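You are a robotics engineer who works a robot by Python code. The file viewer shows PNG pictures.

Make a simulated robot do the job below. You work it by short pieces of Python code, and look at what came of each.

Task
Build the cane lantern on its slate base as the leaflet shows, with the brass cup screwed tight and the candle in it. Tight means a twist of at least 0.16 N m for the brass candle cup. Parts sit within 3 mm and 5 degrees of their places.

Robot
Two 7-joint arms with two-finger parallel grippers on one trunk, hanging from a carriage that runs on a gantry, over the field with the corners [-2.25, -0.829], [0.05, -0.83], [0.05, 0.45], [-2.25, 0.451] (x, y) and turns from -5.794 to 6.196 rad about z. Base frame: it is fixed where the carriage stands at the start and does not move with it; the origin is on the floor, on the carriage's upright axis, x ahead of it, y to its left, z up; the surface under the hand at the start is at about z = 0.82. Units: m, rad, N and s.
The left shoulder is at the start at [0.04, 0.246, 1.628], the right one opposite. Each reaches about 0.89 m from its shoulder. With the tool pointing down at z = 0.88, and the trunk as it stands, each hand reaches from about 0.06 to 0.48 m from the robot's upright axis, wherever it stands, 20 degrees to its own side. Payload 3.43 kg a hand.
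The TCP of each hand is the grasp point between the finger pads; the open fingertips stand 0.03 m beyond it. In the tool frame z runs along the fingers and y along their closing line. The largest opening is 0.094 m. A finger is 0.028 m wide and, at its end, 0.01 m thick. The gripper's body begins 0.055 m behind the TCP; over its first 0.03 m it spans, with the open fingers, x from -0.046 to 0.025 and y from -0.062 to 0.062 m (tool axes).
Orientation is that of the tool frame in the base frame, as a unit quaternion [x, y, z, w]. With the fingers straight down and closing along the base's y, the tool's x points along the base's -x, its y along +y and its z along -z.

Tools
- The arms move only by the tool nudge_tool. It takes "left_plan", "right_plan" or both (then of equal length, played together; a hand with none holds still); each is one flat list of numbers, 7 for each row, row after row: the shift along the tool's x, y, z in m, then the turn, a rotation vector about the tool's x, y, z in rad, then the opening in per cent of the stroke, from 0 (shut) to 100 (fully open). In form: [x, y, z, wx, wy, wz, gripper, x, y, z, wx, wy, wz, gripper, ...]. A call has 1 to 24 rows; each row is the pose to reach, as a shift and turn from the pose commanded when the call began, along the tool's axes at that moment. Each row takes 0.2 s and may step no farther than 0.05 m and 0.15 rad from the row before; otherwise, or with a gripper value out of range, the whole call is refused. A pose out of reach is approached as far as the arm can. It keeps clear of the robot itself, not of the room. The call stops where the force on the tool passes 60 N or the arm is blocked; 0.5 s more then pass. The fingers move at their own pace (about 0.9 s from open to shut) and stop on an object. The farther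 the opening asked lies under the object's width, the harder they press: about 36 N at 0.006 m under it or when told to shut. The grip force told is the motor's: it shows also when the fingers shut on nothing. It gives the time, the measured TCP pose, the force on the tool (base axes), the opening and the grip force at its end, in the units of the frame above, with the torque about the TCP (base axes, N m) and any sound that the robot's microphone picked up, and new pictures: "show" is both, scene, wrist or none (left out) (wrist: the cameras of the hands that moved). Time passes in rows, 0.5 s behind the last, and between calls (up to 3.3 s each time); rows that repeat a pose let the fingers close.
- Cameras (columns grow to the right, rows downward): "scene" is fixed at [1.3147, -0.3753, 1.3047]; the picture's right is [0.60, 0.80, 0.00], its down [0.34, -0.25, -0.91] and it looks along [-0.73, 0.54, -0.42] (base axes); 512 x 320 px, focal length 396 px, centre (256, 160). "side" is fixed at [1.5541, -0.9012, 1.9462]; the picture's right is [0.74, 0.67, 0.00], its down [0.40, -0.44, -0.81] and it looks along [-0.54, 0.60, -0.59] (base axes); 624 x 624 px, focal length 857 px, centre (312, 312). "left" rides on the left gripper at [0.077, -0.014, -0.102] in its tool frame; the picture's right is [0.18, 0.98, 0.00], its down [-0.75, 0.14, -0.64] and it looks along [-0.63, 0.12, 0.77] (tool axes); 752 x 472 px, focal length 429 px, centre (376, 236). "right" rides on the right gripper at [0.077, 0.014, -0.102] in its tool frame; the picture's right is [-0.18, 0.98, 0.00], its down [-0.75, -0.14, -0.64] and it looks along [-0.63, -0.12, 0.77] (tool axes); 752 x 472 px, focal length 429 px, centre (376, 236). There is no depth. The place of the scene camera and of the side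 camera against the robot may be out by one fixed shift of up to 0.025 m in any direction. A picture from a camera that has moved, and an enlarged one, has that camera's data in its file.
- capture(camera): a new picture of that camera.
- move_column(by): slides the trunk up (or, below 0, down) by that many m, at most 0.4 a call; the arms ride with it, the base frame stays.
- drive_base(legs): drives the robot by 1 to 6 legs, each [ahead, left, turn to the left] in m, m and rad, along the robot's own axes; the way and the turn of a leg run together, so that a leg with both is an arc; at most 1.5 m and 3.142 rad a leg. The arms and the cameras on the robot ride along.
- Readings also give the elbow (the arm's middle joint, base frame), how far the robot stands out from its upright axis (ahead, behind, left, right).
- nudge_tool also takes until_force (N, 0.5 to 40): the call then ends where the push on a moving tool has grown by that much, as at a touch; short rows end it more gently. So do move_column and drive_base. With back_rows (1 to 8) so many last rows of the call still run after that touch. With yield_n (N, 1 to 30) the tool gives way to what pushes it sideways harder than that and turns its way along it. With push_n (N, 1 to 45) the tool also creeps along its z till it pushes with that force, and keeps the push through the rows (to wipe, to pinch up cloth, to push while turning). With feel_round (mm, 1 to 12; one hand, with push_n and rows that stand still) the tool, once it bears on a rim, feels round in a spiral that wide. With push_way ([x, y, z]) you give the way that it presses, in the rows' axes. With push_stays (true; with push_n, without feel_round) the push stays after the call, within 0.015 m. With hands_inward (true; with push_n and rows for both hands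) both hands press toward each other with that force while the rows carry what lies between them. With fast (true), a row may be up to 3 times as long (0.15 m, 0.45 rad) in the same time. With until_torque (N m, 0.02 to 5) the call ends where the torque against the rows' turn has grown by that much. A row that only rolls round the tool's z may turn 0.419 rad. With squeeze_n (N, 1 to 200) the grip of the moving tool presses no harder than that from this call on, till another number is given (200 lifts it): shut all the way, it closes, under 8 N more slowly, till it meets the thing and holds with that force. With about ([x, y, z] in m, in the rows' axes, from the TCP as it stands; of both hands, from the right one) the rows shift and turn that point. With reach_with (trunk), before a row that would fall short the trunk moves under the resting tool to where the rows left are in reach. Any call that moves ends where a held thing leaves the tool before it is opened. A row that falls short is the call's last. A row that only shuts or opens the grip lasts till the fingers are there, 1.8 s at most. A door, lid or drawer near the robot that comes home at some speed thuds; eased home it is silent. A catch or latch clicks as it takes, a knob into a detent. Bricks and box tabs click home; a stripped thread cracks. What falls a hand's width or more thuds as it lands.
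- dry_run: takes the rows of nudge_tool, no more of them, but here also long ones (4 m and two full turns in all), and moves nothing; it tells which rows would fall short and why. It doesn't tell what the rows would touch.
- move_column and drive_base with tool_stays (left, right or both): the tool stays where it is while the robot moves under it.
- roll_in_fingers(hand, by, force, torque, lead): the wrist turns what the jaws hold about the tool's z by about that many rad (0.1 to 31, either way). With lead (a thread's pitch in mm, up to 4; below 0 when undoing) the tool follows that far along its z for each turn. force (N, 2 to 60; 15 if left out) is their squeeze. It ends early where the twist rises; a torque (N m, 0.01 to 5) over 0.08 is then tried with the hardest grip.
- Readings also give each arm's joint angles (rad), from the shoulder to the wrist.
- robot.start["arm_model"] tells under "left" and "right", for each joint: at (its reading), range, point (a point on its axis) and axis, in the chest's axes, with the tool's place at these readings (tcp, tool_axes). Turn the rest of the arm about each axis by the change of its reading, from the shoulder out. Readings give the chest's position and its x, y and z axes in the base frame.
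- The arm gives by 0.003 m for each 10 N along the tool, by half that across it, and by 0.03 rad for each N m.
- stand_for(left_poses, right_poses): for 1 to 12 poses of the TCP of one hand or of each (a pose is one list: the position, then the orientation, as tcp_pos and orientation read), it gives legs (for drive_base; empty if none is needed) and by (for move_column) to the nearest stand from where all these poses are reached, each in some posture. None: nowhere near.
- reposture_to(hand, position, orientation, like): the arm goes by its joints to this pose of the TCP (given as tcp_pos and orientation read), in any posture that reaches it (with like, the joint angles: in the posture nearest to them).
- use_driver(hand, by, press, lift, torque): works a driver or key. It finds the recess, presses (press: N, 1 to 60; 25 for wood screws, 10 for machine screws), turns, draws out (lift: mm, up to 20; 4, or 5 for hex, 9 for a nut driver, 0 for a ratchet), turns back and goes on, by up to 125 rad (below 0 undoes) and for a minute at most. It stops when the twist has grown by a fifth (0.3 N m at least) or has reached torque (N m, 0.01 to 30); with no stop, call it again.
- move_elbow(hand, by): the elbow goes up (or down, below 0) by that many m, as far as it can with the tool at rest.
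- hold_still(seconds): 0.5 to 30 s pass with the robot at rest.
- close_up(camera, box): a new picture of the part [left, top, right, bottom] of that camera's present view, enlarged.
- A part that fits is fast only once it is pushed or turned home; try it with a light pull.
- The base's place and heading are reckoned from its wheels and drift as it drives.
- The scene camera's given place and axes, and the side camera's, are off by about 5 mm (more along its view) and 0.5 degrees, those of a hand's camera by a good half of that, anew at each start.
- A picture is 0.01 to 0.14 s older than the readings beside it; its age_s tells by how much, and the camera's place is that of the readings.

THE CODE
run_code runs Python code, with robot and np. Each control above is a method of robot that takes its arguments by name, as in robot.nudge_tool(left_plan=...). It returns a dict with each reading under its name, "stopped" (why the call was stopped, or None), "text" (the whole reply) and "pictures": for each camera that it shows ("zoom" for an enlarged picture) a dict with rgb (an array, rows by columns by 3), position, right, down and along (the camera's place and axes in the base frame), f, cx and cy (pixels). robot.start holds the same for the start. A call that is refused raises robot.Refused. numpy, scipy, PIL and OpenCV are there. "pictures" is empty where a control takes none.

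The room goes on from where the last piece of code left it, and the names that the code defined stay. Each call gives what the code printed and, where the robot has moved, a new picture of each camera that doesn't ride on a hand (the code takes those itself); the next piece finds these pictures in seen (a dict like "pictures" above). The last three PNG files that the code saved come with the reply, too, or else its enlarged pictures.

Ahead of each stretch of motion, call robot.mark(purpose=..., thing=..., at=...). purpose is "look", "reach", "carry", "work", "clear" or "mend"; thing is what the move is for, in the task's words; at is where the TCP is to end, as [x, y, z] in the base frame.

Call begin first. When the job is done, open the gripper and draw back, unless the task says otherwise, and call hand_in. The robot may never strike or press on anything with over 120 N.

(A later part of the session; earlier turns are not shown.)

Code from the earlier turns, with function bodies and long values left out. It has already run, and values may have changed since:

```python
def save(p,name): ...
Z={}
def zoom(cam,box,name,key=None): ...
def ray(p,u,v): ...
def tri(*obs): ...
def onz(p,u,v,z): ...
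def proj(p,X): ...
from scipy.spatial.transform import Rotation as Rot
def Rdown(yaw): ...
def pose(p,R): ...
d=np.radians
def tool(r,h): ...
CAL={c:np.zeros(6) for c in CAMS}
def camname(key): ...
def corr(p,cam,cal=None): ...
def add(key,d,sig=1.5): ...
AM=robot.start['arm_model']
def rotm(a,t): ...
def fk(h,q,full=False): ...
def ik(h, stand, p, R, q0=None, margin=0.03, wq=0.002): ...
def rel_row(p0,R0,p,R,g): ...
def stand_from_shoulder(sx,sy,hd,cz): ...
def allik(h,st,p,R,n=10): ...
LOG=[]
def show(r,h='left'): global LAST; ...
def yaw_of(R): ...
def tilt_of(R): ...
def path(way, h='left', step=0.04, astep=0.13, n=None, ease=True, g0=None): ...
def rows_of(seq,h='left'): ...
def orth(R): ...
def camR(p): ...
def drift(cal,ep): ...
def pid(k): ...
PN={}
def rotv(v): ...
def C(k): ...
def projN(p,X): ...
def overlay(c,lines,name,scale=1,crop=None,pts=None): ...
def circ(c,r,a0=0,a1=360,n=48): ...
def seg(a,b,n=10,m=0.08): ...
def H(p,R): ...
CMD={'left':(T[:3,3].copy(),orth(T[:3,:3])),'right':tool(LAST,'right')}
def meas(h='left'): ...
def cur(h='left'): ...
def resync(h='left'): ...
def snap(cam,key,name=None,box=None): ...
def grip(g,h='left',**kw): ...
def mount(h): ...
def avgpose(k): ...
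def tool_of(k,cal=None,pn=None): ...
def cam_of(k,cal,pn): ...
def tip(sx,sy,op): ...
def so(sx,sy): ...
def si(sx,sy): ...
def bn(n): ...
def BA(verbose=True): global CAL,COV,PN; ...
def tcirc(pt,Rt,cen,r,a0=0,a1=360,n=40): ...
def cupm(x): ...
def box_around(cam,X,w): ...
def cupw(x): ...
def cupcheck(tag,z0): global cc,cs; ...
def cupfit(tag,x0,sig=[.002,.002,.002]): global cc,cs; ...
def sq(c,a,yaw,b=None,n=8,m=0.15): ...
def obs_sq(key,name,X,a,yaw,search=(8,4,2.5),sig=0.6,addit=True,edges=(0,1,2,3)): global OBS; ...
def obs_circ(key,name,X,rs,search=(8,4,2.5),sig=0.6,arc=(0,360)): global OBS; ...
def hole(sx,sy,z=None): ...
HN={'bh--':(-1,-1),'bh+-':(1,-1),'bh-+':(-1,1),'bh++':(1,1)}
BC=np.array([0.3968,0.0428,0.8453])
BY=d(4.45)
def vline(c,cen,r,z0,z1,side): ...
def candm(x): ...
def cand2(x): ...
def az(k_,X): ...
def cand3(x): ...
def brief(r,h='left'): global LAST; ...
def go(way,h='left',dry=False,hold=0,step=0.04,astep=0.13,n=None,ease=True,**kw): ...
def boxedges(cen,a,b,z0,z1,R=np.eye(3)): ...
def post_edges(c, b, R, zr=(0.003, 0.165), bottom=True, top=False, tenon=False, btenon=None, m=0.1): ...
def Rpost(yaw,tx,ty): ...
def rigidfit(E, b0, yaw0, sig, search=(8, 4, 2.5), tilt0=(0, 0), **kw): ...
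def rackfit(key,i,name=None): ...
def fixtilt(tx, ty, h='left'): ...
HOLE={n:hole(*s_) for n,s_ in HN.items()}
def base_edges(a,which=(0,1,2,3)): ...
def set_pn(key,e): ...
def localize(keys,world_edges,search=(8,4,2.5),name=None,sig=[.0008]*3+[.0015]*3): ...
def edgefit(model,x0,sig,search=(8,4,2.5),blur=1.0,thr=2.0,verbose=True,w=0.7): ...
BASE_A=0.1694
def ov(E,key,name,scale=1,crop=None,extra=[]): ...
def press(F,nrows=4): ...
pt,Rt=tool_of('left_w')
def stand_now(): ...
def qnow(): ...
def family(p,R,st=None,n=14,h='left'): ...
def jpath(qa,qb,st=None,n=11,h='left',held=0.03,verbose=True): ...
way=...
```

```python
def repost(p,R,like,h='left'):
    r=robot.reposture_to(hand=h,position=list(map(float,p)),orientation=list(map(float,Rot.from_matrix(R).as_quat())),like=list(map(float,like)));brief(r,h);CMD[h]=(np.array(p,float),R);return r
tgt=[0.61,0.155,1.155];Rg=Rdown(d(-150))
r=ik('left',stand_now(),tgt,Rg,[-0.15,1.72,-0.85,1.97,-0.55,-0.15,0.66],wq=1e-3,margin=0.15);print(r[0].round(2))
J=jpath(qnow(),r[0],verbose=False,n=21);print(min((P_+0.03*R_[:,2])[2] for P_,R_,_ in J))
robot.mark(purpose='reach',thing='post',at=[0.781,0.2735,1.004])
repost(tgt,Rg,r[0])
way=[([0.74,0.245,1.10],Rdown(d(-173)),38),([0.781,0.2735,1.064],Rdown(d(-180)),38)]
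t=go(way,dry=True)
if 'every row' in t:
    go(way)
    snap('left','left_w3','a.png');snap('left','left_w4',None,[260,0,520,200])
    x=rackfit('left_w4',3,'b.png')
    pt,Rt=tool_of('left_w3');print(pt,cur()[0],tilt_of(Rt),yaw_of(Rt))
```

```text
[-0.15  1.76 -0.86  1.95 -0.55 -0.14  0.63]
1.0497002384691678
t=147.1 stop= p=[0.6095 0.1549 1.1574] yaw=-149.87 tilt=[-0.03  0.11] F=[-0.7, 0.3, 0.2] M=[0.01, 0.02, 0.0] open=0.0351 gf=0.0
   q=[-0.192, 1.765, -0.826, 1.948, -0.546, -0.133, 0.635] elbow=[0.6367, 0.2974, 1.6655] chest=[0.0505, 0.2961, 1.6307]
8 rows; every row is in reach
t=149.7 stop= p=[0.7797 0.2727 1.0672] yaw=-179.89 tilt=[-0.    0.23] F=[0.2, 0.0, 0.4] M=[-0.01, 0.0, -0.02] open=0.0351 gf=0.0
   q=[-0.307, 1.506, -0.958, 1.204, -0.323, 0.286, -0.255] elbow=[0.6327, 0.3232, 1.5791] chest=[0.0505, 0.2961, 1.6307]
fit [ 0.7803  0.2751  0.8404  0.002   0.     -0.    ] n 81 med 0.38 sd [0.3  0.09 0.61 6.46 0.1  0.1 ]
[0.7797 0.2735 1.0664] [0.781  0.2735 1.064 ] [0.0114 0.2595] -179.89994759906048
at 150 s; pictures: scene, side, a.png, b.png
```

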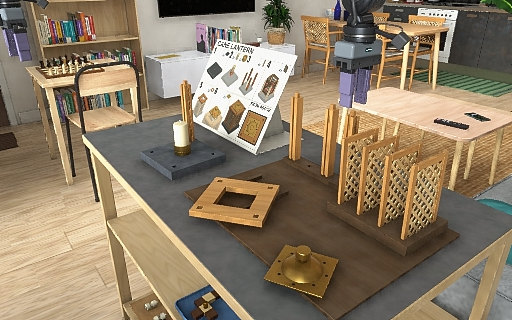

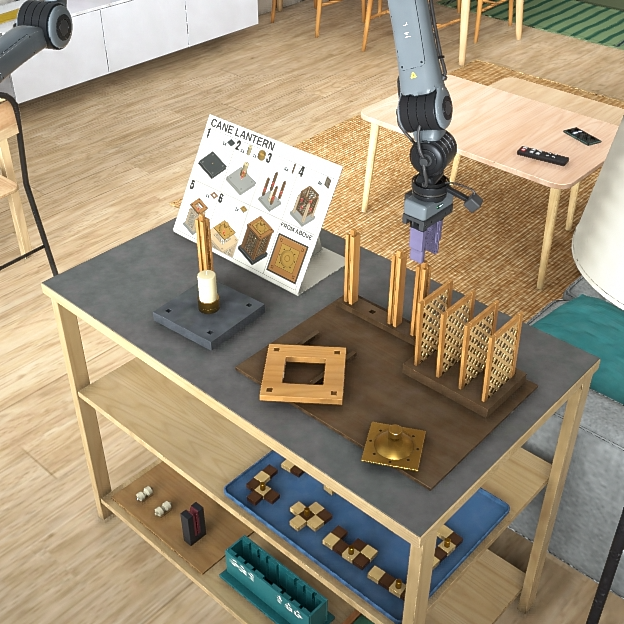

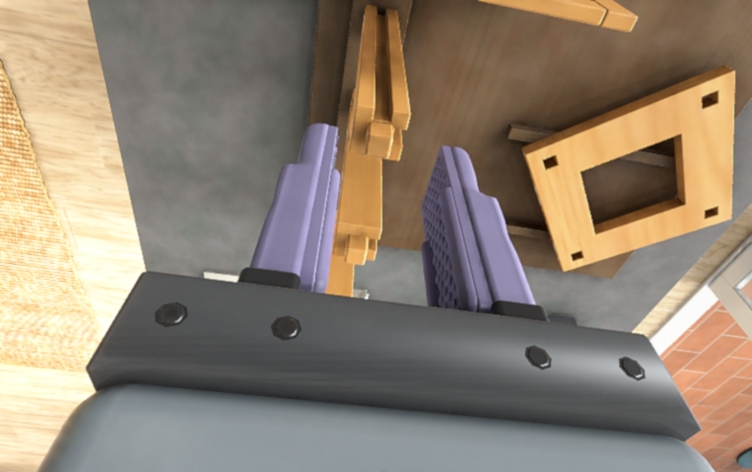

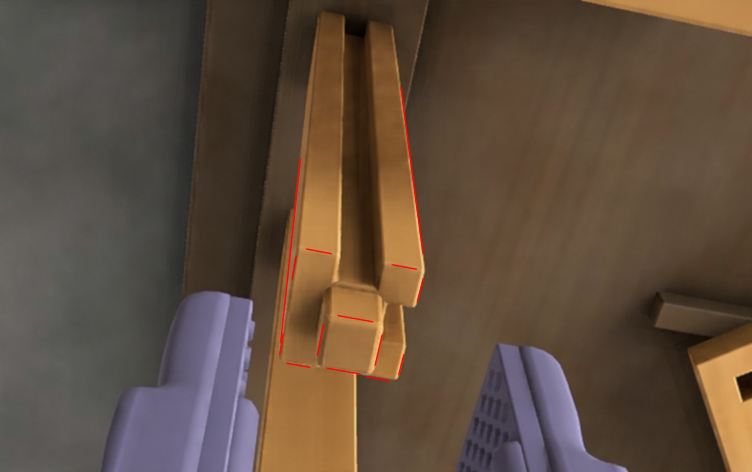

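```python
def pick_post(x,key,g=36):
    pt,Rt=tool_of(key);p,R=cur()
    tg=np.array([x[0],x[1],1.004])+(p-pt)*[0.8,0.8,1]
    go([(tg,R,g)],step=0.025)
    grip(0,squeeze_n=30)
    return tg,R
tg,R=pick_post(x,'left_w3')
h=HOLE['bh--'];dz=tg[2]-1.004
robot.mark(purpose='carry',thing='post',at=[0.341,-0.023,1.01])
r=go([(tg+[0,0,0.028],R,0)],step=0.007,until_force=12)
way=[([0.77,0.215,1.05+dz],Rdown(d(-176)),0),([0.57,0.04,1.06+dz],Rdown(d(-130)),0),([0.44,-0.02,1.05+dz],Rdown(d(-100)),0),([h[0],h[1],1.033+dz],Rdown(BY-d(90)),0)]
t=go(way,dry=True)
if 'every row' in t and not r['stopped'] and 0.02<LAST['left_opening']<0.028:
    go(way,step=0.04)
    snap('left','left_x','a.png')
    snap('side','side_x','b.png',box_around('side',h+[0,0,0.08],110))
    snap('scene','scene_x','c.png',box_around('scene',h+[0,0,0.04],85))
```

```text
t=151.4 stop= p=[0.7822 0.2733 1.0031] yaw=-179.89 tilt=[ 0.23 -0.11] F=[0.1, 0.4, 0.0] M=[-0.03, -0.02, -0.01] open=0.0344 gf=0.0
   q=[-0.154, 1.262, -0.969, 0.901, -0.438, 0.304, -0.45] elbow=[0.6118, 0.3275, 1.5034] chest=[0.0505, 0.2961, 1.6307]
t=152.4 stop= p=[0.7823 0.2732 1.0032] yaw=-179.89 tilt=[ 0.23 -0.11] F=[-0.4, 0.6, 0.1] M=[0.01, -0.04, 0.0] open=0.0254 gf=28.1
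   q=[-0.154, 1.262, -0.969, 0.901, -0.438, 0.304, -0.45] elbow=[0.6118, 0.3275, 1.5034] chest=[0.0505, 0.2961, 1.6307]
    ['left_mean force: [0.01, -0.11, -0.07]']
t=154.1 stop= p=[0.7818 0.274  1.0311] yaw=-179.89 tilt=[ 0.23 -0.11] F=[-0.8, 0.6, -1.2] M=[-0.02, 0.05, -0.01] open=0.0254 gf=27.9
   q=[-0.239, 1.372, -0.942, 1.047, -0.393, 0.29, -0.365] elbow=[0.6235, 0.3282, 1.5383] chest=[0.0505, 0.296, 1.6307]
17 rows; every row is in reach
t=158.0 stop= p=[ 0.3395 -0.0216  1.0314] yaw=-85.38 tilt=[ 0.09 -0.24] F=[0.5, 0.6, -0.1] M=[0.0, -0.01, 0.0] open=0.0254 gf=28.0
   q=[0.227, 0.649, -0.716, 1.56, -1.204, -0.887, 1.798] elbow=[0.4943, 0.2259, 1.3605] chest=[0.0492, 0.2962, 1.6303]
at 158 s; pictures: scene, side, a.png, b.png, c.png
```

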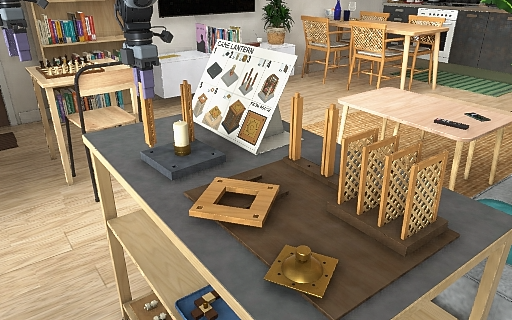

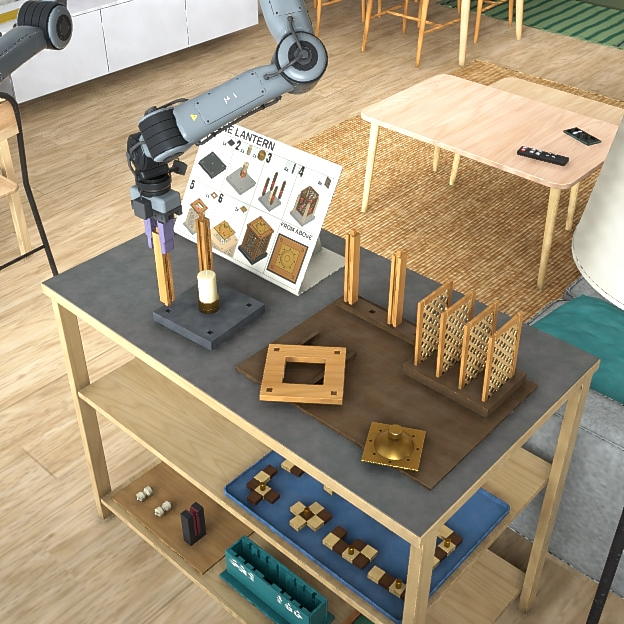

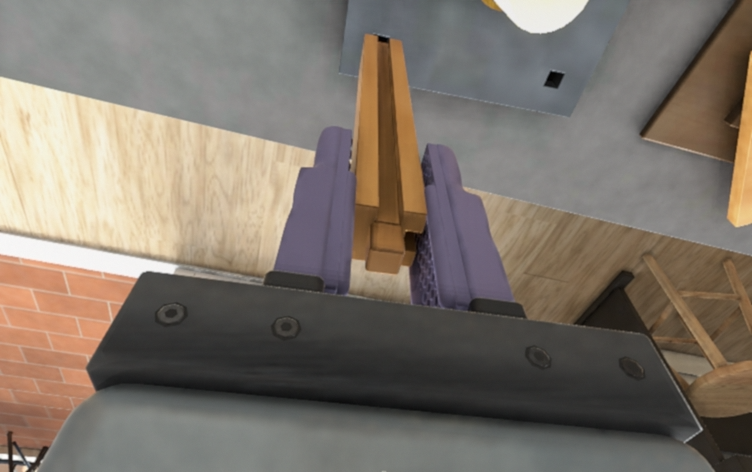

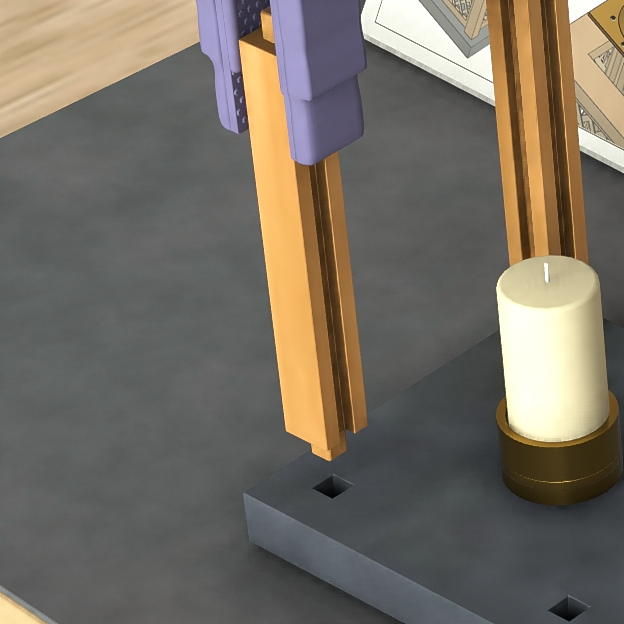

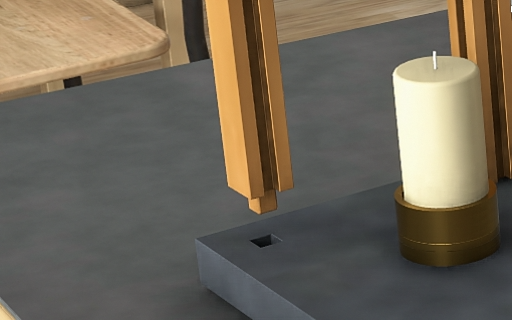

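```python
def obox(cen,R,half): return (np.array(cen,float),R,np.array(half,float))
def hidden(c,pts,occ):
    o=c['position'];hid=np.zeros(len(pts),bool)
    for cen,R,hf in occ:
        ol=(o-cen)@R;dl=(pts-o)@R;dl=np.where(np.abs(dl)<1e-9,1e-9,dl)
        t1=(-hf-ol)/dl;t2=(hf-ol)/dl;tn=np.minimum(t1,t2).max(1);tf=np.maximum(t1,t2).min(1)
        hid|=(tn<tf)&(tn<0.995)&(tf>0)
    return hid
def cull(E,occ):
    out=[]
    for c,L in E:
        uv=projN(c,L);H_,W=c['rgb'].shape[:2]
        ok=~hidden(c,L,occ)&(uv[:,0]>3)&(uv[:,0]<W-3)&(uv[:,1]>3)&(uv[:,1]<H_-3)&((L-c['position'])@c['along']>0.02)
        idx=np.flatnonzero(ok)
        for run in np.split(idx,np.flatnonzero(np.diff(idx)>1)+1):
            if len(run)>=3: out.append((c,L[run]))
    return out
def hand_occ(pt,Rt,op):
    o=[obox(pt+Rt@[0,s*(op/2+0.008),-0.015],Rt,[0.0155,0.011,0.0465]) for s in(-1,1)]
    return o+[obox(pt+Rt@[-0.01,0,-0.1],Rt,[0.037,0.063,0.046]),obox(pt+Rt@[0.077,-0.014,-0.102],Rt,[0.001]*3)][:1]
def post_occ(b,yaw=None): return obox(np.array(b)+[0,0,0.09],rotm([0,0,1],BY if yaw is None else yaw),[0.0125,0.0125,0.091])
CANDLE=[obox([0.3969,0.0429,0.889],rotm([0,0,1],a),[0.0235,0.0105,0.044]) for a in(0,np.pi/4,np.pi/2,3*np.pi/4)]
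PLACED=['bh-+']
def base_world(skip=()):
    return [L for n in HN if n not in PLACED and n not in skip for L in sq(HOLE[n],0.0107,BY)]+base_edges(BASE_A)
def loc_base(keys,occ,extra=[],name=None,skip=(),search=(8,4,2.5)):
    i=pid(keys[0]);PN[i]=np.zeros(6)
    E=[(k,L) for k in keys for _,L in cull([(C(k),L) for L in base_world(skip)+extra],occ)]
    def mdl(x):
        cs_={k:cam_of(k,CAL,{i:x}) for k in keys};return [(cs_[k],L) for k,L in E]
    PN[i]=edgefit(mdl,np.zeros(6),[.0008]*3+[.0015]*3,search=search)
    if name: overlay(C(keys[0]),[L for k,L in E if k==keys[0]],name)
_pe=post_edges
def post_edges2(c,b,R,**kw):
    E=_pe(c,b,R,**kw);out=[]
    for c_,L in E:
        l=(L-b)@R
        if np.ptp(l[:,2])>0.02: l[:,:2]*=0.977   # rounded corners
        out.append((c_,b+l@R.T))
    return out
def measure_post(tag,hn,reach=0.166):
    h=HOLE[hn];k='left_'+tag
    snap('left',k+'2',None,[170,0,600,270]);snap('left',k+'3',None,[310,0,470,100])
    pt,Rt=tool_of(k);b=pt+Rt@[0,0,reach];op=LAST['left_opening']
    others=CANDLE+[post_occ(HOLE[n]) for n in PLACED]
    loc_base([k+'2',k+'3'],others+hand_occ(pt,Rt,op)+[post_occ(b)],skip=(hn,))
    pt,Rt=tool_of(k);b=pt+Rt@[0,0,reach];print('tool',pt,tilt_of(Rt).round(2),yaw_of(Rt).round(2),'cmd',cur()[0])
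    E=[]
    for kk in(k+'2',k+'3','side_'+tag,'scene_'+tag): E+=post_edges2(C(kk),b,Rpost(BY,0,0),zr=(0.003,0.125))
    E=cull(E,others+hand_occ(pt,Rt,op))
    x,E=rigidfit(E,b,BY,[.002,.002,.002,.01,.01,.01],search=(10,5,3,2))
    tipw=x[:3]+Rpost(*x[3:])@[0,0,-0.012];off=tipw-h
    print('tenon end - hole',off*1000,'yaw',np.degrees(x[3]),'lean',np.degrees(x[4:]),'reach',pt[2]-x[2])
    ex=sq(h,0.0107,BY)
    ov(E,k+'3','a.png',1,None,ex)
    for kk,nm in(('side_'+tag,'b.png'),('scene_'+tag,'c.png')):
        u,v=proj(C(kk),h);ov(E,kk,nm,3,[max(0,u-80),max(0,v-170),u+80,v+30],ex)
    return off,x
off,x=measure_post('x','bh--')
```

```text
fit [ 0.0007  0.0003 -0.0003  0.0002 -0.0003  0.0003] n 96 med 0.24 sd [0.26 0.3  0.31 1.4  1.35 1.16]
tool [ 0.3399 -0.0206  1.0324] [ 0.12 -0.2 ] -85.39 cmd [ 0.3407 -0.0227  1.0306]
fit [ 0.3402 -0.0215  0.8679  0.0788 -0.0007  0.0067] n 179 med 0.44 sd [0.11 0.17 0.25 4.31 2.3  3.07]
tenon end - hole [-0.472   1.1207 10.5539] yaw 4.512769806272261 lean [-0.0384  0.3844] reach 0.16450042226654027
at 158 s; pictures: a.png, b.png, c.png
```

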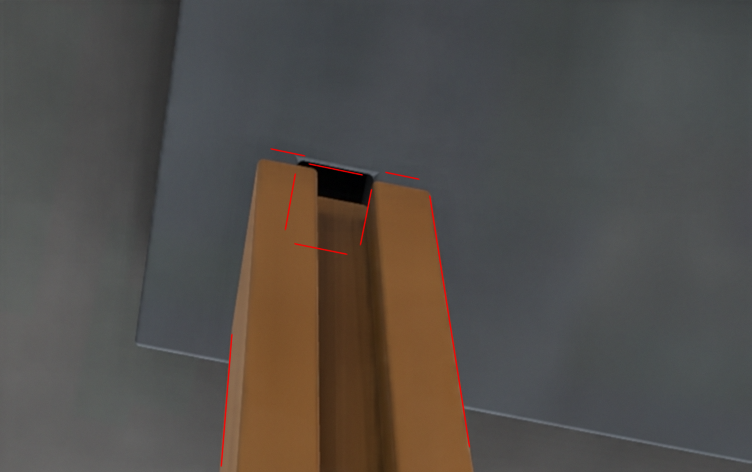

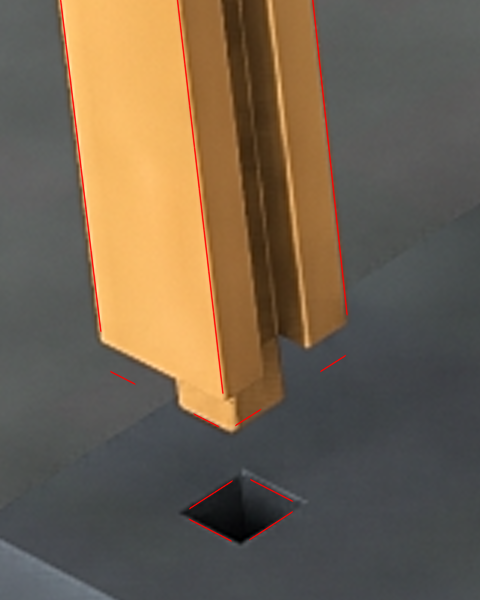

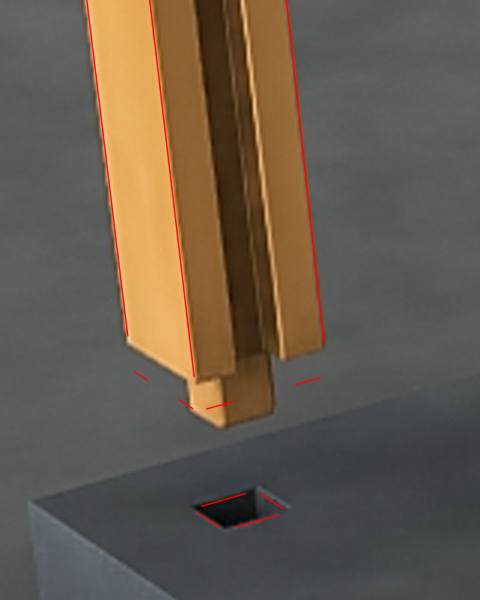

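```python
off,x=measure_post('x','bh--',reach=0.1605)
```

```text
fit [ 0.0007  0.0003 -0.0003  0.0002 -0.0002  0.0003] n 97 med 0.25 sd [0.26 0.3  0.31 1.4  1.35 1.16]
tool [ 0.3399 -0.0206  1.0323] [ 0.12 -0.2 ] -85.39 cmd [ 0.3407 -0.0227  1.0306]
fit [ 0.3403 -0.0216  0.8723  0.0815 -0.0007  0.0073] n 201 med 0.28 sd [0.08 0.06 0.13 3.89 1.96 2.05]
tenon end - hole [-0.4541  1.0838 14.9993] yaw 4.669735446185629 lean [-0.0388  0.4171] reach 0.1600493805328529
at 158 s; pictures: a.png, b.png, c.png
```

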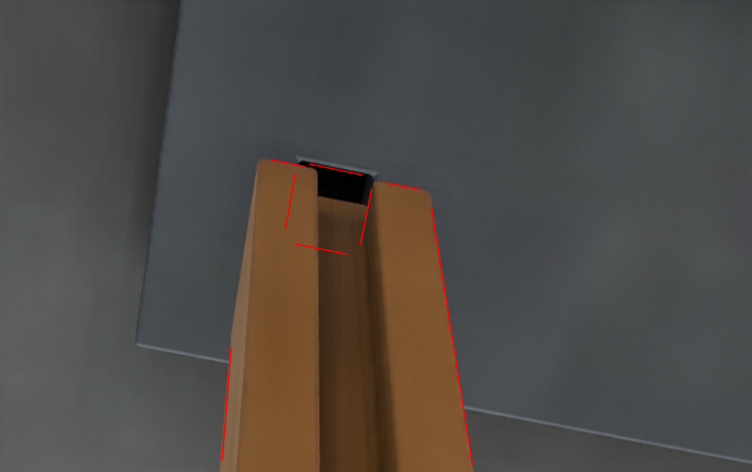

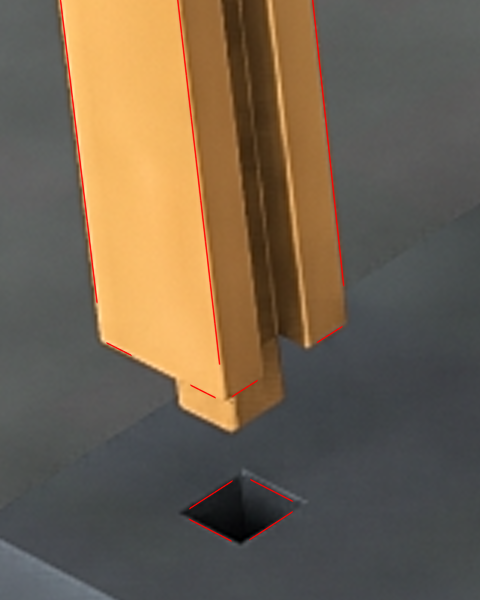

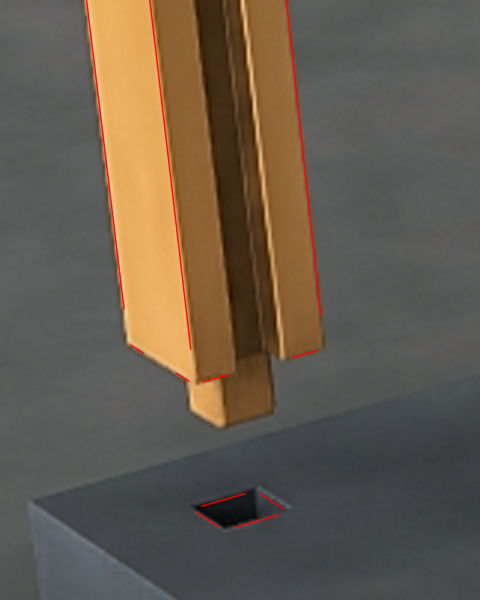

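```python
def insert_post(off,x,tag):
    p,R=cur();z0=meas()[0][2];gap=x[2]-BC[2];z0=tool_of('left_'+tag)[0][2];p=p-[off[0],off[1],0]
    r=go([(p+[0,0,-0.007],R,0),(p+[0,0,-gap-0.004],R,0)],step=0.002,ease=False,until_force=6)
    left=gap-(z0-meas()[0][2]);print('shoulder over slate',left*1000);return left
left=insert_post(off,x,'x')
if left<0.004:
    robot.mark(purpose='work',thing='post',at=[0.341,-0.023,1.005])
    press(12,3)
snap('side','side_y','b.png',box_around('side',h+[0,0,0.02],60))
snap('scene','scene_y','c.png',box_around('scene',h+[0,0,0.02],60))
E=sum([post_edges2(C(k),h,Rpost(BY,0,0),zr=(0.003,0.06)) for k in('side_y','scene_y')],[])
x,E=rigidfit(cull(E,[]),h,BY,[3e-4,3e-4,.003,.03,.02,.02],search=(8,4,2))
```

```text
t=161.7 stop=stopped in row 16 (left hand): the force on the tool changed by as much as was asked; the commanded pose now l p=[ 0.341  -0.0242  1.0074] yaw=-85.63 tilt=[0.16 0.17] F=[0.5, -0.7, -0.7] M=[-0.01, 0.03, 0.04] open=0.0254 gf=28.2
   q=[0.232, 0.625, -0.749, 1.471, -1.098, -0.871, 1.693] elbow=[0.4896, 0.2182, 1.3543] chest=[0.0492, 0.2963, 1.6302]
shoulder over slate 2.05061946714713
t=162.6 stop= p=[ 0.3415 -0.0257  1.0071] yaw=-85.70 tilt=[0.07 0.41] F=[0.2, 3.3, 15.5] M=[0.22, 0.0, 0.0] open=0.0254 gf=27.3
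   q=[0.236, 0.62, -0.747, 1.461, -1.101, -0.869, 1.689] elbow=[0.4874, 0.2197, 1.3563] chest=[0.0495, 0.2962, 1.6304]
    ['left_mean force: [-0.18, 1.49, 10.76]']
fit [ 0.3408 -0.0228  0.8462  0.0979  0.0021 -0.0111] n 86 med 0.23 sd [0.21 0.15 0.17 5.59 7.95 5.14]
at 163 s; pictures: scene, side, b.png, c.png
```

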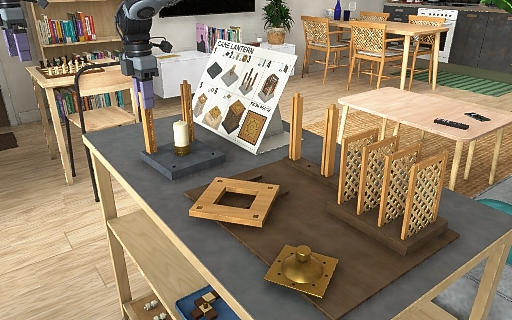

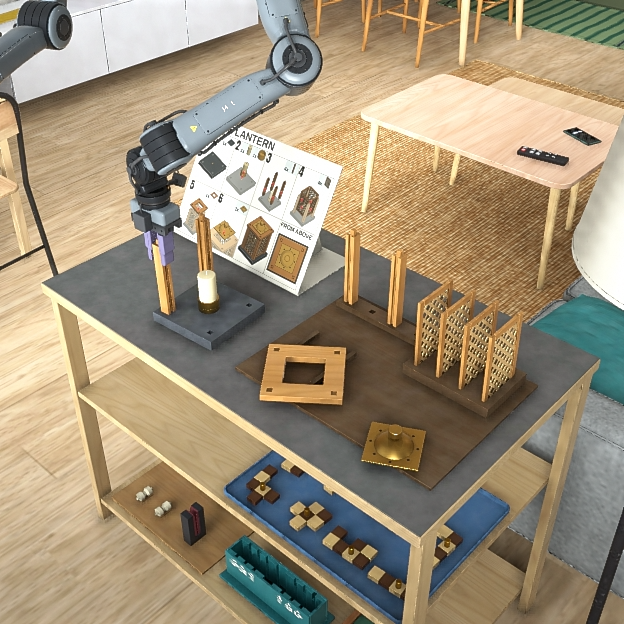

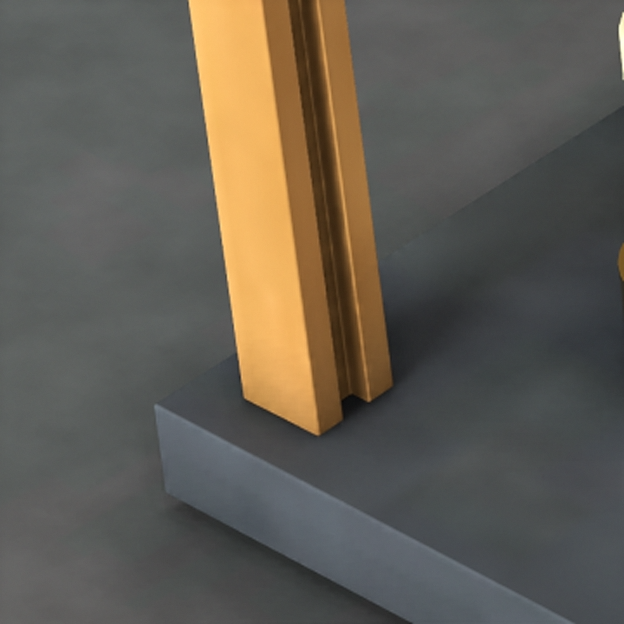

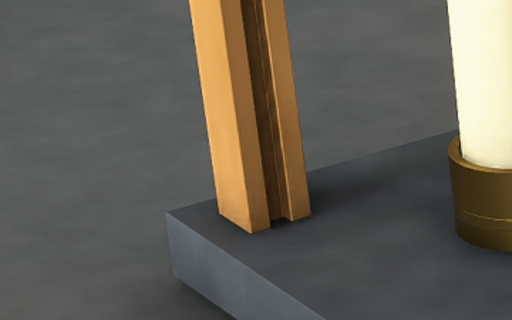

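```python
PLACED.append('bh--')
p,R=cur()
robot.mark(purpose='clear',thing='post',at=[0.345,-0.02,1.065])
grip(38)
robot.mark(purpose='reach',thing='post',at=[0.601,0.274,1.004])
way=[(p+[0,0,0.054],R,38),([0.40,0.0,1.066],Rdown(d(-87)),38),([0.54,0.16,1.064],Rdown(d(-90)),38),([0.601,0.274,1.062],Rdown(d(-90)),38)]
t=go(way,dry=True)
if 'every row' in t:
    r=go(way)
    if 'short' not in r['text']:
        snap('left','left_z','a.png');snap('left','left_z2',None,[260,0,520,200])
        x=rackfit('left_z2',0,'b.png')
        pt,Rt=tool_of('left_z');print(pt,cur()[0],tilt_of(Rt),yaw_of(Rt))
```

```text
t=164.6 stop= p=[ 0.3406 -0.0256  1.0088] yaw=-85.70 tilt=[0.15 0.33] F=[0.7, 0.1, 0.2] M=[-0.03, 0.02, -0.01] open=0.0354 gf=0.1
   q=[0.236, 0.623, -0.742, 1.471, -1.114, -0.874, 1.7] elbow=[0.488, 0.2216, 1.3525] chest=[0.0493, 0.2962, 1.6303]
    ['left_mean force: [0.03, 0.16, 0.01]']
14 rows; every row is in reach
t=168.6 stop= p=[0.6029 0.2738 1.0541] yaw=-89.84 tilt=[ 0.16 -0.16] F=[0.0, -0.3, 0.5] M=[0.02, -0.02, -0.03] open=0.0354 gf=0.1
   q=[-0.614, 1.58, -0.803, 1.775, -0.155, -0.195, 1.489] elbow=[0.6383, 0.3198, 1.6017] chest=[0.05, 0.2952, 1.6302]
fit [ 0.6014  0.2726  0.8404  0.0064 -0.     -0.    ] n 80 med 0.27 sd [0.09 0.31 0.58 6.21 0.1  0.1 ]
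[0.6023 0.2737 1.0547] [0.601 0.274 1.062] [ 0.1262 -0.1613] -89.8620498509919
at 169 s; pictures: scene, side, a.png, b.png
```

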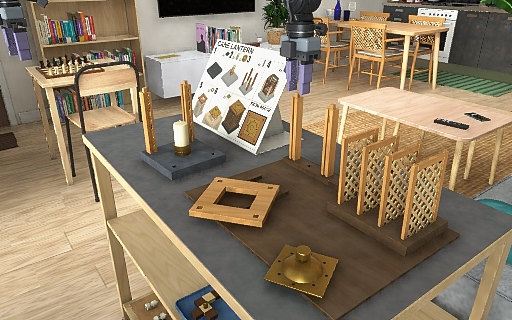

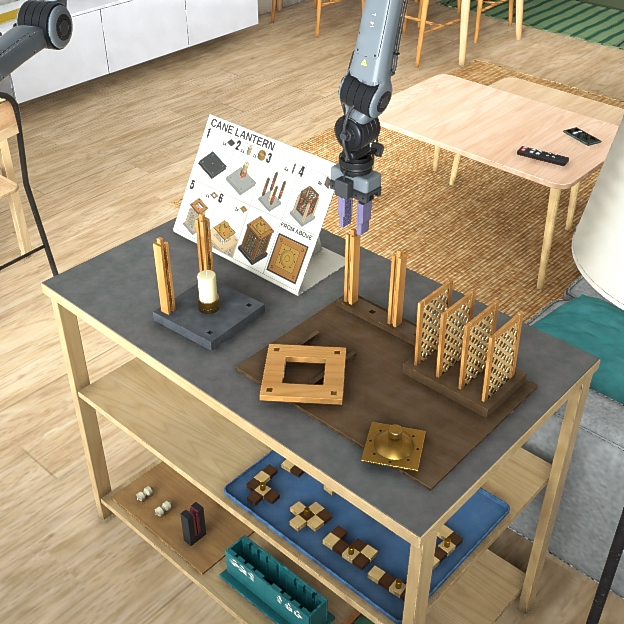

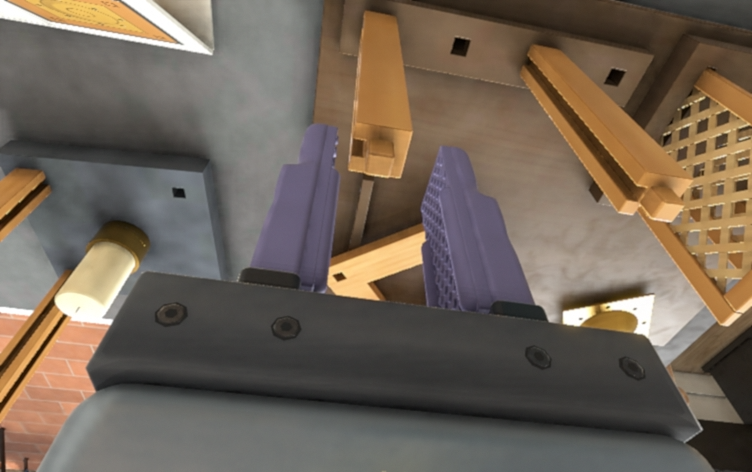

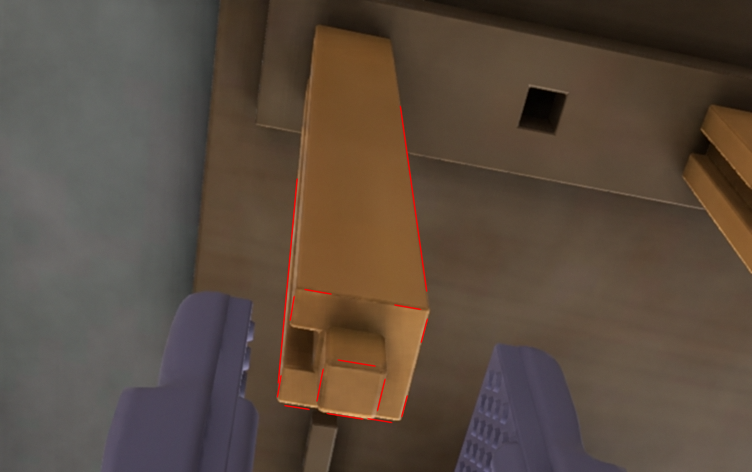

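```python
p_=robot.capture(camera='left')['pictures']['left'];print(p_['position'],Z['left_z']['position'],np.abs(p_['rgb'].astype(float)-Z['left_z']['rgb']).mean())
for l in LOG[-6:]:
    P_,R_=fk('left',l['left_joint angles']);Rz=rotm([0,0,1],l['robot x, y, heading'][2]);print(Rz@P_+l['chest position'],l['left_tcp_pos'],l['trunk travel left (down, up)'])
print(LAST['text'])
```

```text
[0.5873 0.3509 1.1571] [0.5873 0.3509 1.1571] 2.1846798368193294
[0.7832 0.2728 1.0314] [0.7818, 0.274, 1.0311] [-0.782, -0.001]
[ 0.3391 -0.0214  1.0331] [0.3395, -0.0216, 1.0314] [-0.782, -0.001]
[ 0.3397 -0.0238  1.0076] [0.341, -0.0242, 1.0074] [-0.783, -0.002]
[ 0.34   -0.0254  1.007 ] [0.3415, -0.0257, 1.0071] [-0.783, -0.002]
[ 0.3407 -0.0258  1.0102] [0.3406, -0.0256, 1.0088] [-0.783, -0.002]
[0.6022 0.2718 1.0548] [0.6029, 0.2738, 1.0541] [-0.783, -0.002]
time: 168.6
left_tcp_pos: [0.6029, 0.2738, 1.0541]
left_orientation: [0.706, 0.708, 0.0, 0.002]
left_force: [0.0, -0.3, 0.5]
left_moment: [0.02, -0.02, -0.03]
left_opening: 0.0354
left_gripper_force: 0.1
left_joint angles: [-0.614, 1.58, -0.803, 1.775, -0.155, -0.195, 1.489]
left_elbow: [0.6383, 0.3198, 1.6017]
right_tcp_pos: [0.0125, -0.249, 1.1102]
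right_orientation: [0.662, 0.749, 0.0, 0.0]
right_force: [-0.5, 0.5, -0.3]
right_moment: [-0.02, -0.01, 0.05]
right_opening: 0.0943
right_gripper_force: 0.0
right_joint angles: [0.368, -0.103, -0.26, 1.199, -0.002, -1.581, 0.281]
right_elbow: [-0.1283, 0.0804, 1.3263]
left joints allow a turn about the tool's z of: [4.363, -1.396]
trunk travel left (down, up): [-0.783, -0.002]
robot x, y, heading: [0.0496, 0.2952, -1.45]
stands out: [0.584, 0.094, 0.644, 0.309]
chest position: [0.05, 0.2952, 1.6302]
chest axes: [[0.1221, -0.9925, 0.0], [0.9925, 0.1221, 0.0001], [-0.0001, 0.0, 1.0]]
at 169 s; pictures: none, as the robot has not moved
```

```python
CMD['left']=(np.array([0.6018,0.2738,1.056]),cur()[1])
def pick_post(x,key,g=36):
    pt,Rt=tool_of(key);p,R=cur()
    tg=np.array([x[0],x[1],1.002])+(p-pt)*[0.8,0.8,0]
    go([(tg,R,g)],step=0.025)
    e=meas()[0]-[x[0],x[1],1.0035];print('grasp error',e*1000)
    assert abs(e[2])<0.006 and np.abs(e[:2]).max()<0.004
    grip(0,squeeze_n=30)
    return tg,R
tg,R=pick_post(x,'left_z');zg=meas()[0][2]
h=HOLE['bh++'];dz=tg[2]-1.002
robot.mark(purpose='carry',thing='post',at=[0.453,0.108,1.007])
r=go([(tg+[0,0,0.028],R,0)],step=0.007,until_force=12)
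way=[([0.585,0.225,1.045],Rdown(d(-89)),0),([0.51,0.14,1.045],Rdown(d(-87)),0),([h[0],h[1],1.029],Rdown(BY-d(90)),0)]
t=go(way,dry=True)
if 'every row' in t and not r['stopped'] and 0.02<LAST['left_opening']<0.028:
    go(way,step=0.035)
    snap('left','left_aa')
    snap('side','side_aa',None,box_around('side',h+[0,0,0.08],110))
    snap('scene','scene_aa',None,box_around('scene',h+[0,0,0.04],85))
    off,x=measure_post('aa','bh++',reach=zg-0.843)
```

```text
t=170.3 stop= p=[0.6005 0.2711 1.002 ] yaw=-89.92 tilt=[-0.08 -0.24] F=[0.2, -0.3, -0.6] M=[-0.03, -0.01, -0.02] open=0.034 gf=0.1
   q=[-0.534, 1.374, -0.771, 1.597, -0.257, -0.194, 1.356] elbow=[0.6213, 0.352, 1.5426] chest=[0.0499, 0.2952, 1.6302]
grasp error [-0.887  -1.5158 -1.5   ]
t=171.3 stop= p=[0.6005 0.2711 1.0019] yaw=-89.84 tilt=[-0.08 -0.08] F=[-0.1, 0.0, 0.3] M=[0.01, 0.01, 0.01] open=0.0255 gf=27.4
   q=[-0.534, 1.374, -0.771, 1.597, -0.257, -0.194, 1.356] elbow=[0.6215, 0.3524, 1.5435] chest=[0.0499, 0.2952, 1.6302]
    ['left_mean force: [-0.07, 0.12, 0.2]']
t=173.2 stop= p=[0.6007 0.2729 1.0283] yaw=-89.76 tilt=[-0.08 -0.08] F=[-0.8, 1.0, -0.8] M=[0.03, 0.03, 0.0] open=0.0255 gf=28.2
   q=[-0.581, 1.475, -0.778, 1.691, -0.211, -0.195, 1.424] elbow=[0.6281, 0.3392, 1.5725] chest=[0.0499, 0.2952, 1.6302]
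8 rows; every row is in reach
t=175.5 stop= p=[0.4513 0.1079 1.0272] yaw=-85.54 tilt=[ 0.09 -0.24] F=[0.2, 0.3, -0.3] M=[0.05, 0.02, 0.01] open=0.0254 gf=27.3
   q=[-0.147, 1.063, -0.656, 1.789, -0.846, -0.658, 1.63] elbow=[0.5843, 0.3237, 1.4482] chest=[0.05, 0.2952, 1.6302]
fit [ 0.0004  0.0003  0.0004 -0.0001 -0.0001  0.0004] n 36 med 0.01 sd [0.29 0.27 0.68 1.4  1.4  1.39]
tool [0.4507 0.1087 1.0282] [ 0.13 -0.26] -85.5 cmd [0.4529 0.1083 1.029 ]
fit [ 0.4521  0.1089  0.868   0.0724 -0.0028 -0.0066] n 198 med 0.3 sd [0.09 0.06 0.14 3.75 2.2  2.46]
tenon end - hole [-0.7363  0.5881 10.6623] yaw 4.150730989078469 lean [-0.1613 -0.3764] reach 0.1602009887044209
at 176 s; pictures: scene, side, a.png, b.png, c.png
```

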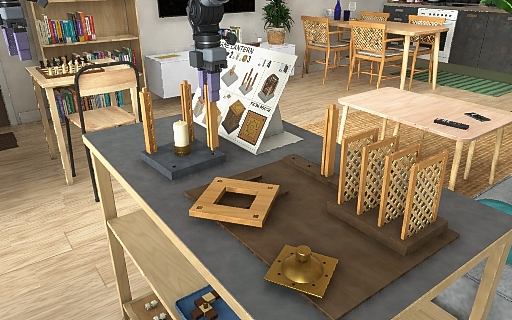

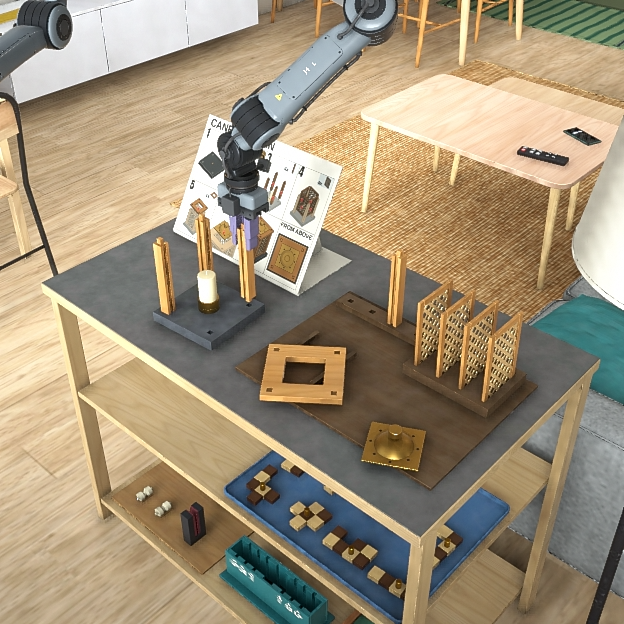

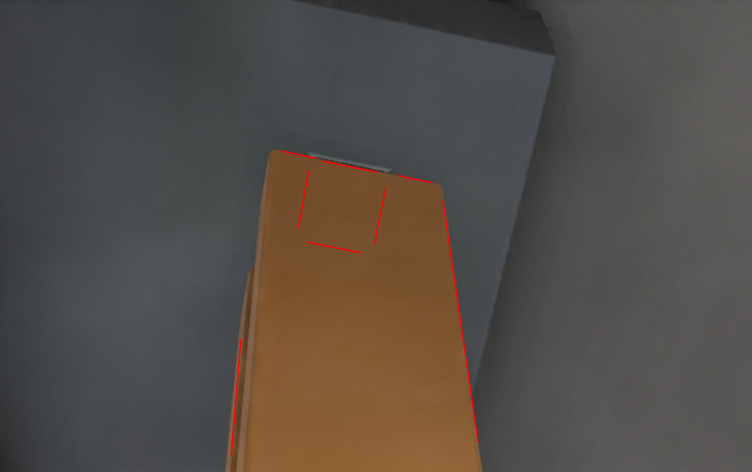

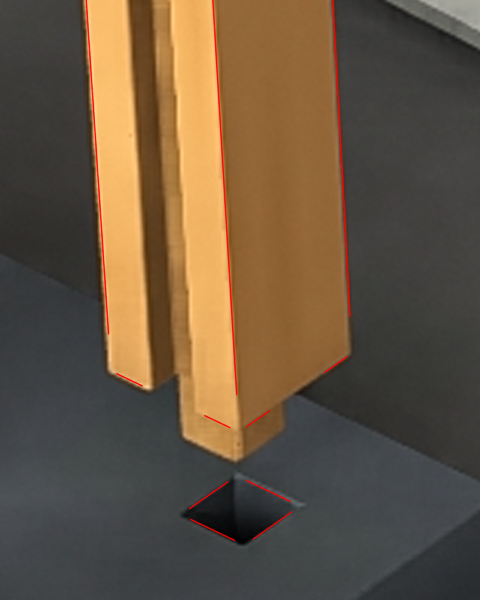

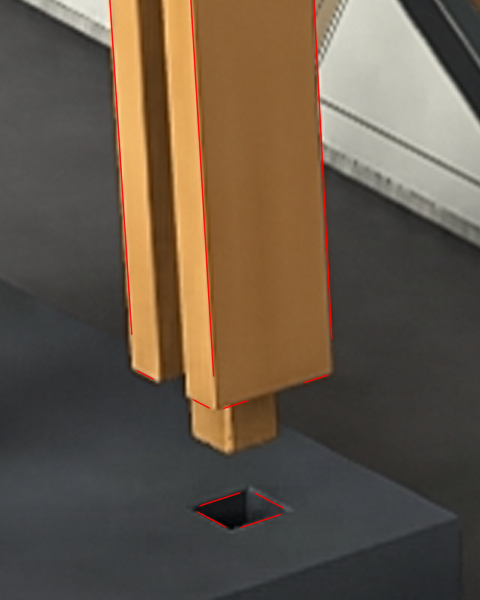

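```python
left=insert_post(off*0.8,x,'aa')
if left<0.004:
    robot.mark(purpose='work',thing='post',at=[0.453,0.108,1.005])
    press(10,3)
snap('side','side_ab','b.png',box_around('side',h+[0,0,0.02],60))
snap('scene','scene_ab','c.png',box_around('scene',h+[0,0,0.02],60))
E=sum([post_edges2(C(k),h,Rpost(BY,0,0),zr=(0.003,0.06)) for k in('side_ab','scene_ab')],[])
x,E=rigidfit(cull(E,[]),h,BY,[3e-4,3e-4,.003,.03,.02,.02],search=(8,4,2))
```

```text
t=178.9 stop=stopped in row 14 (left hand): the force on the tool changed by as much as was asked; the commanded pose now l p=[0.4516 0.1081 1.0069] yaw=-85.54 tilt=[ 0.09 -0.24] F=[0.7, 0.0, -0.3] M=[0.01, -0.03, 0.01] open=0.0255 gf=27.4
   q=[-0.138, 1.021, -0.677, 1.717, -0.799, -0.653, 1.564] elbow=[0.5734, 0.3187, 1.4365] chest=[0.05, 0.2952, 1.6301]
shoulder over slate 1.3990112955789558
t=179.7 stop= p=[0.4507 0.1055 1.0064] yaw=-85.54 tilt=[0. 0.] F=[0.1, 1.1, 11.9] M=[0.08, 0.02, -0.01] open=0.0254 gf=27.5
   q=[-0.133, 1.016, -0.675, 1.707, -0.805, -0.648, 1.56] elbow=[0.5747, 0.3197, 1.4334] chest=[0.0503, 0.2951, 1.6304]
    ['left_mean force: [0.21, 0.52, 6.43]']
fit [ 0.4528  0.1083  0.8461  0.0809 -0.0028 -0.0019] n 86 med 0.24 sd [0.2  0.17 0.17 5.81 7.76 6.42]
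at 180 s; pictures: scene, side, b.png, c.png
```

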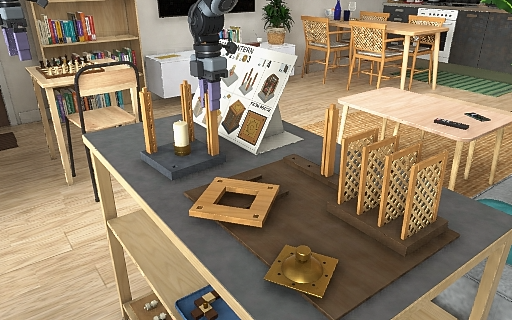

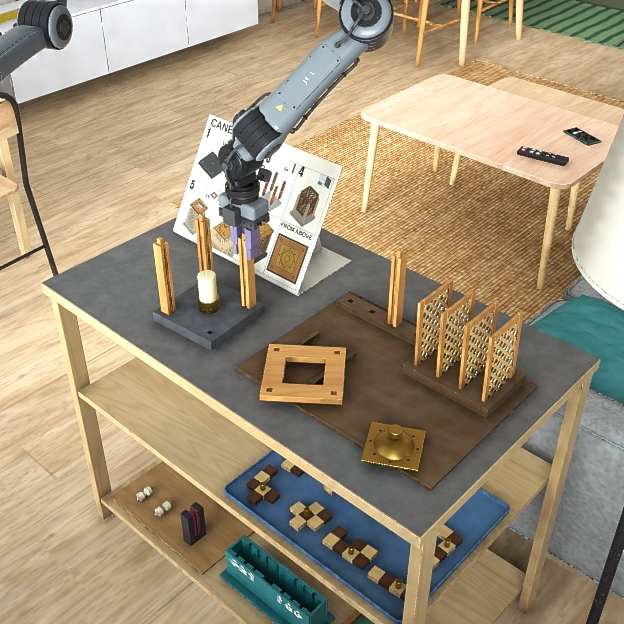

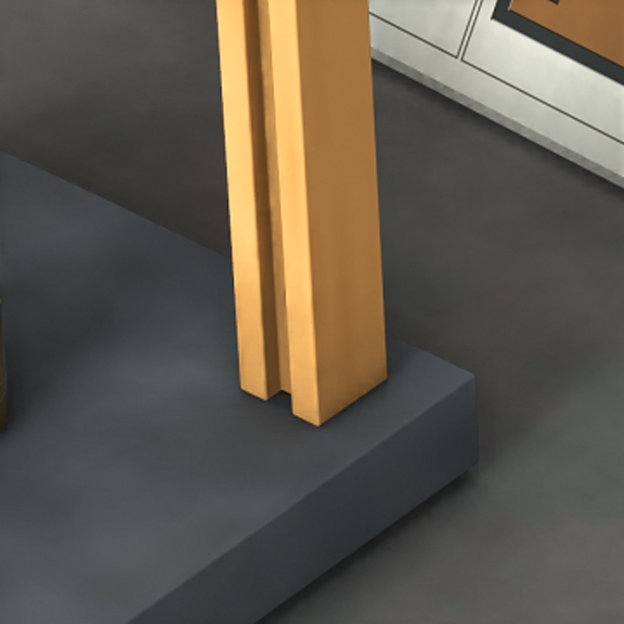

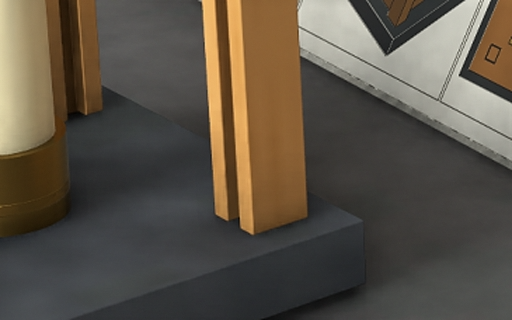

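```python
PLACED.append('bh++')
p,R=cur()
robot.mark(purpose='clear',thing='post',at=[0.455,0.11,1.07])
grip(38)
robot.mark(purpose='reach',thing='post',at=[0.721,0.2735,1.004])
way=[(p+[0,0,0.062],R,38),([0.52,0.14,1.078],Rdown(d(-87)),38),([0.721,0.2735,1.07],Rdown(d(-90)),38)]
t=go(way,dry=True)
if 'every row' in t:
    r=go(way)
    if 'short' not in r['text']:
        snap('left','left_ac','a.png');snap('left','left_ac2',None,[260,0,520,200])
        x=rackfit('left_ac2',2,'b.png')
        pt,Rt=tool_of('left_ac');print(pt,cur()[0],tilt_of(Rt),yaw_of(Rt))
```

```text
t=181.7 stop= p=[0.4533 0.1074 1.0105] yaw=-85.38 tilt=[0. 0.] F=[-0.3, -0.1, 0.3] M=[0.02, 0.01, 0.02] open=0.0349 gf=0.0
   q=[-0.138, 1.026, -0.67, 1.723, -0.813, -0.649, 1.574] elbow=[0.5762, 0.3227, 1.4393] chest=[0.0499, 0.2952, 1.6302]
    ['left_mean force: [0.01, -0.06, -0.17]']
12 rows; every row is in reach
t=185.2 stop= p=[0.7204 0.2746 1.0647] yaw=-89.92 tilt=[-0.08 -0.08] F=[-0.2, -0.8, 0.4] M=[-0.01, -0.01, 0.01] open=0.0349 gf=0.1
   q=[-0.592, 1.583, -0.778, 1.447, -0.204, 0.131, 1.433] elbow=[0.6382, 0.3167, 1.6008] chest=[0.0499, 0.2952, 1.6302]
fit [ 0.7212  0.274   0.8403  0.008  -0.     -0.    ] n 81 med 0.24 sd [0.1  0.32 0.61 6.6  0.1  0.1 ]
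[0.7201 0.2753 1.0645] [0.721  0.2735 1.07  ] [-0.0279 -0.016 ] -89.89179062449035
at 185 s; pictures: scene, side, a.png, b.png
```

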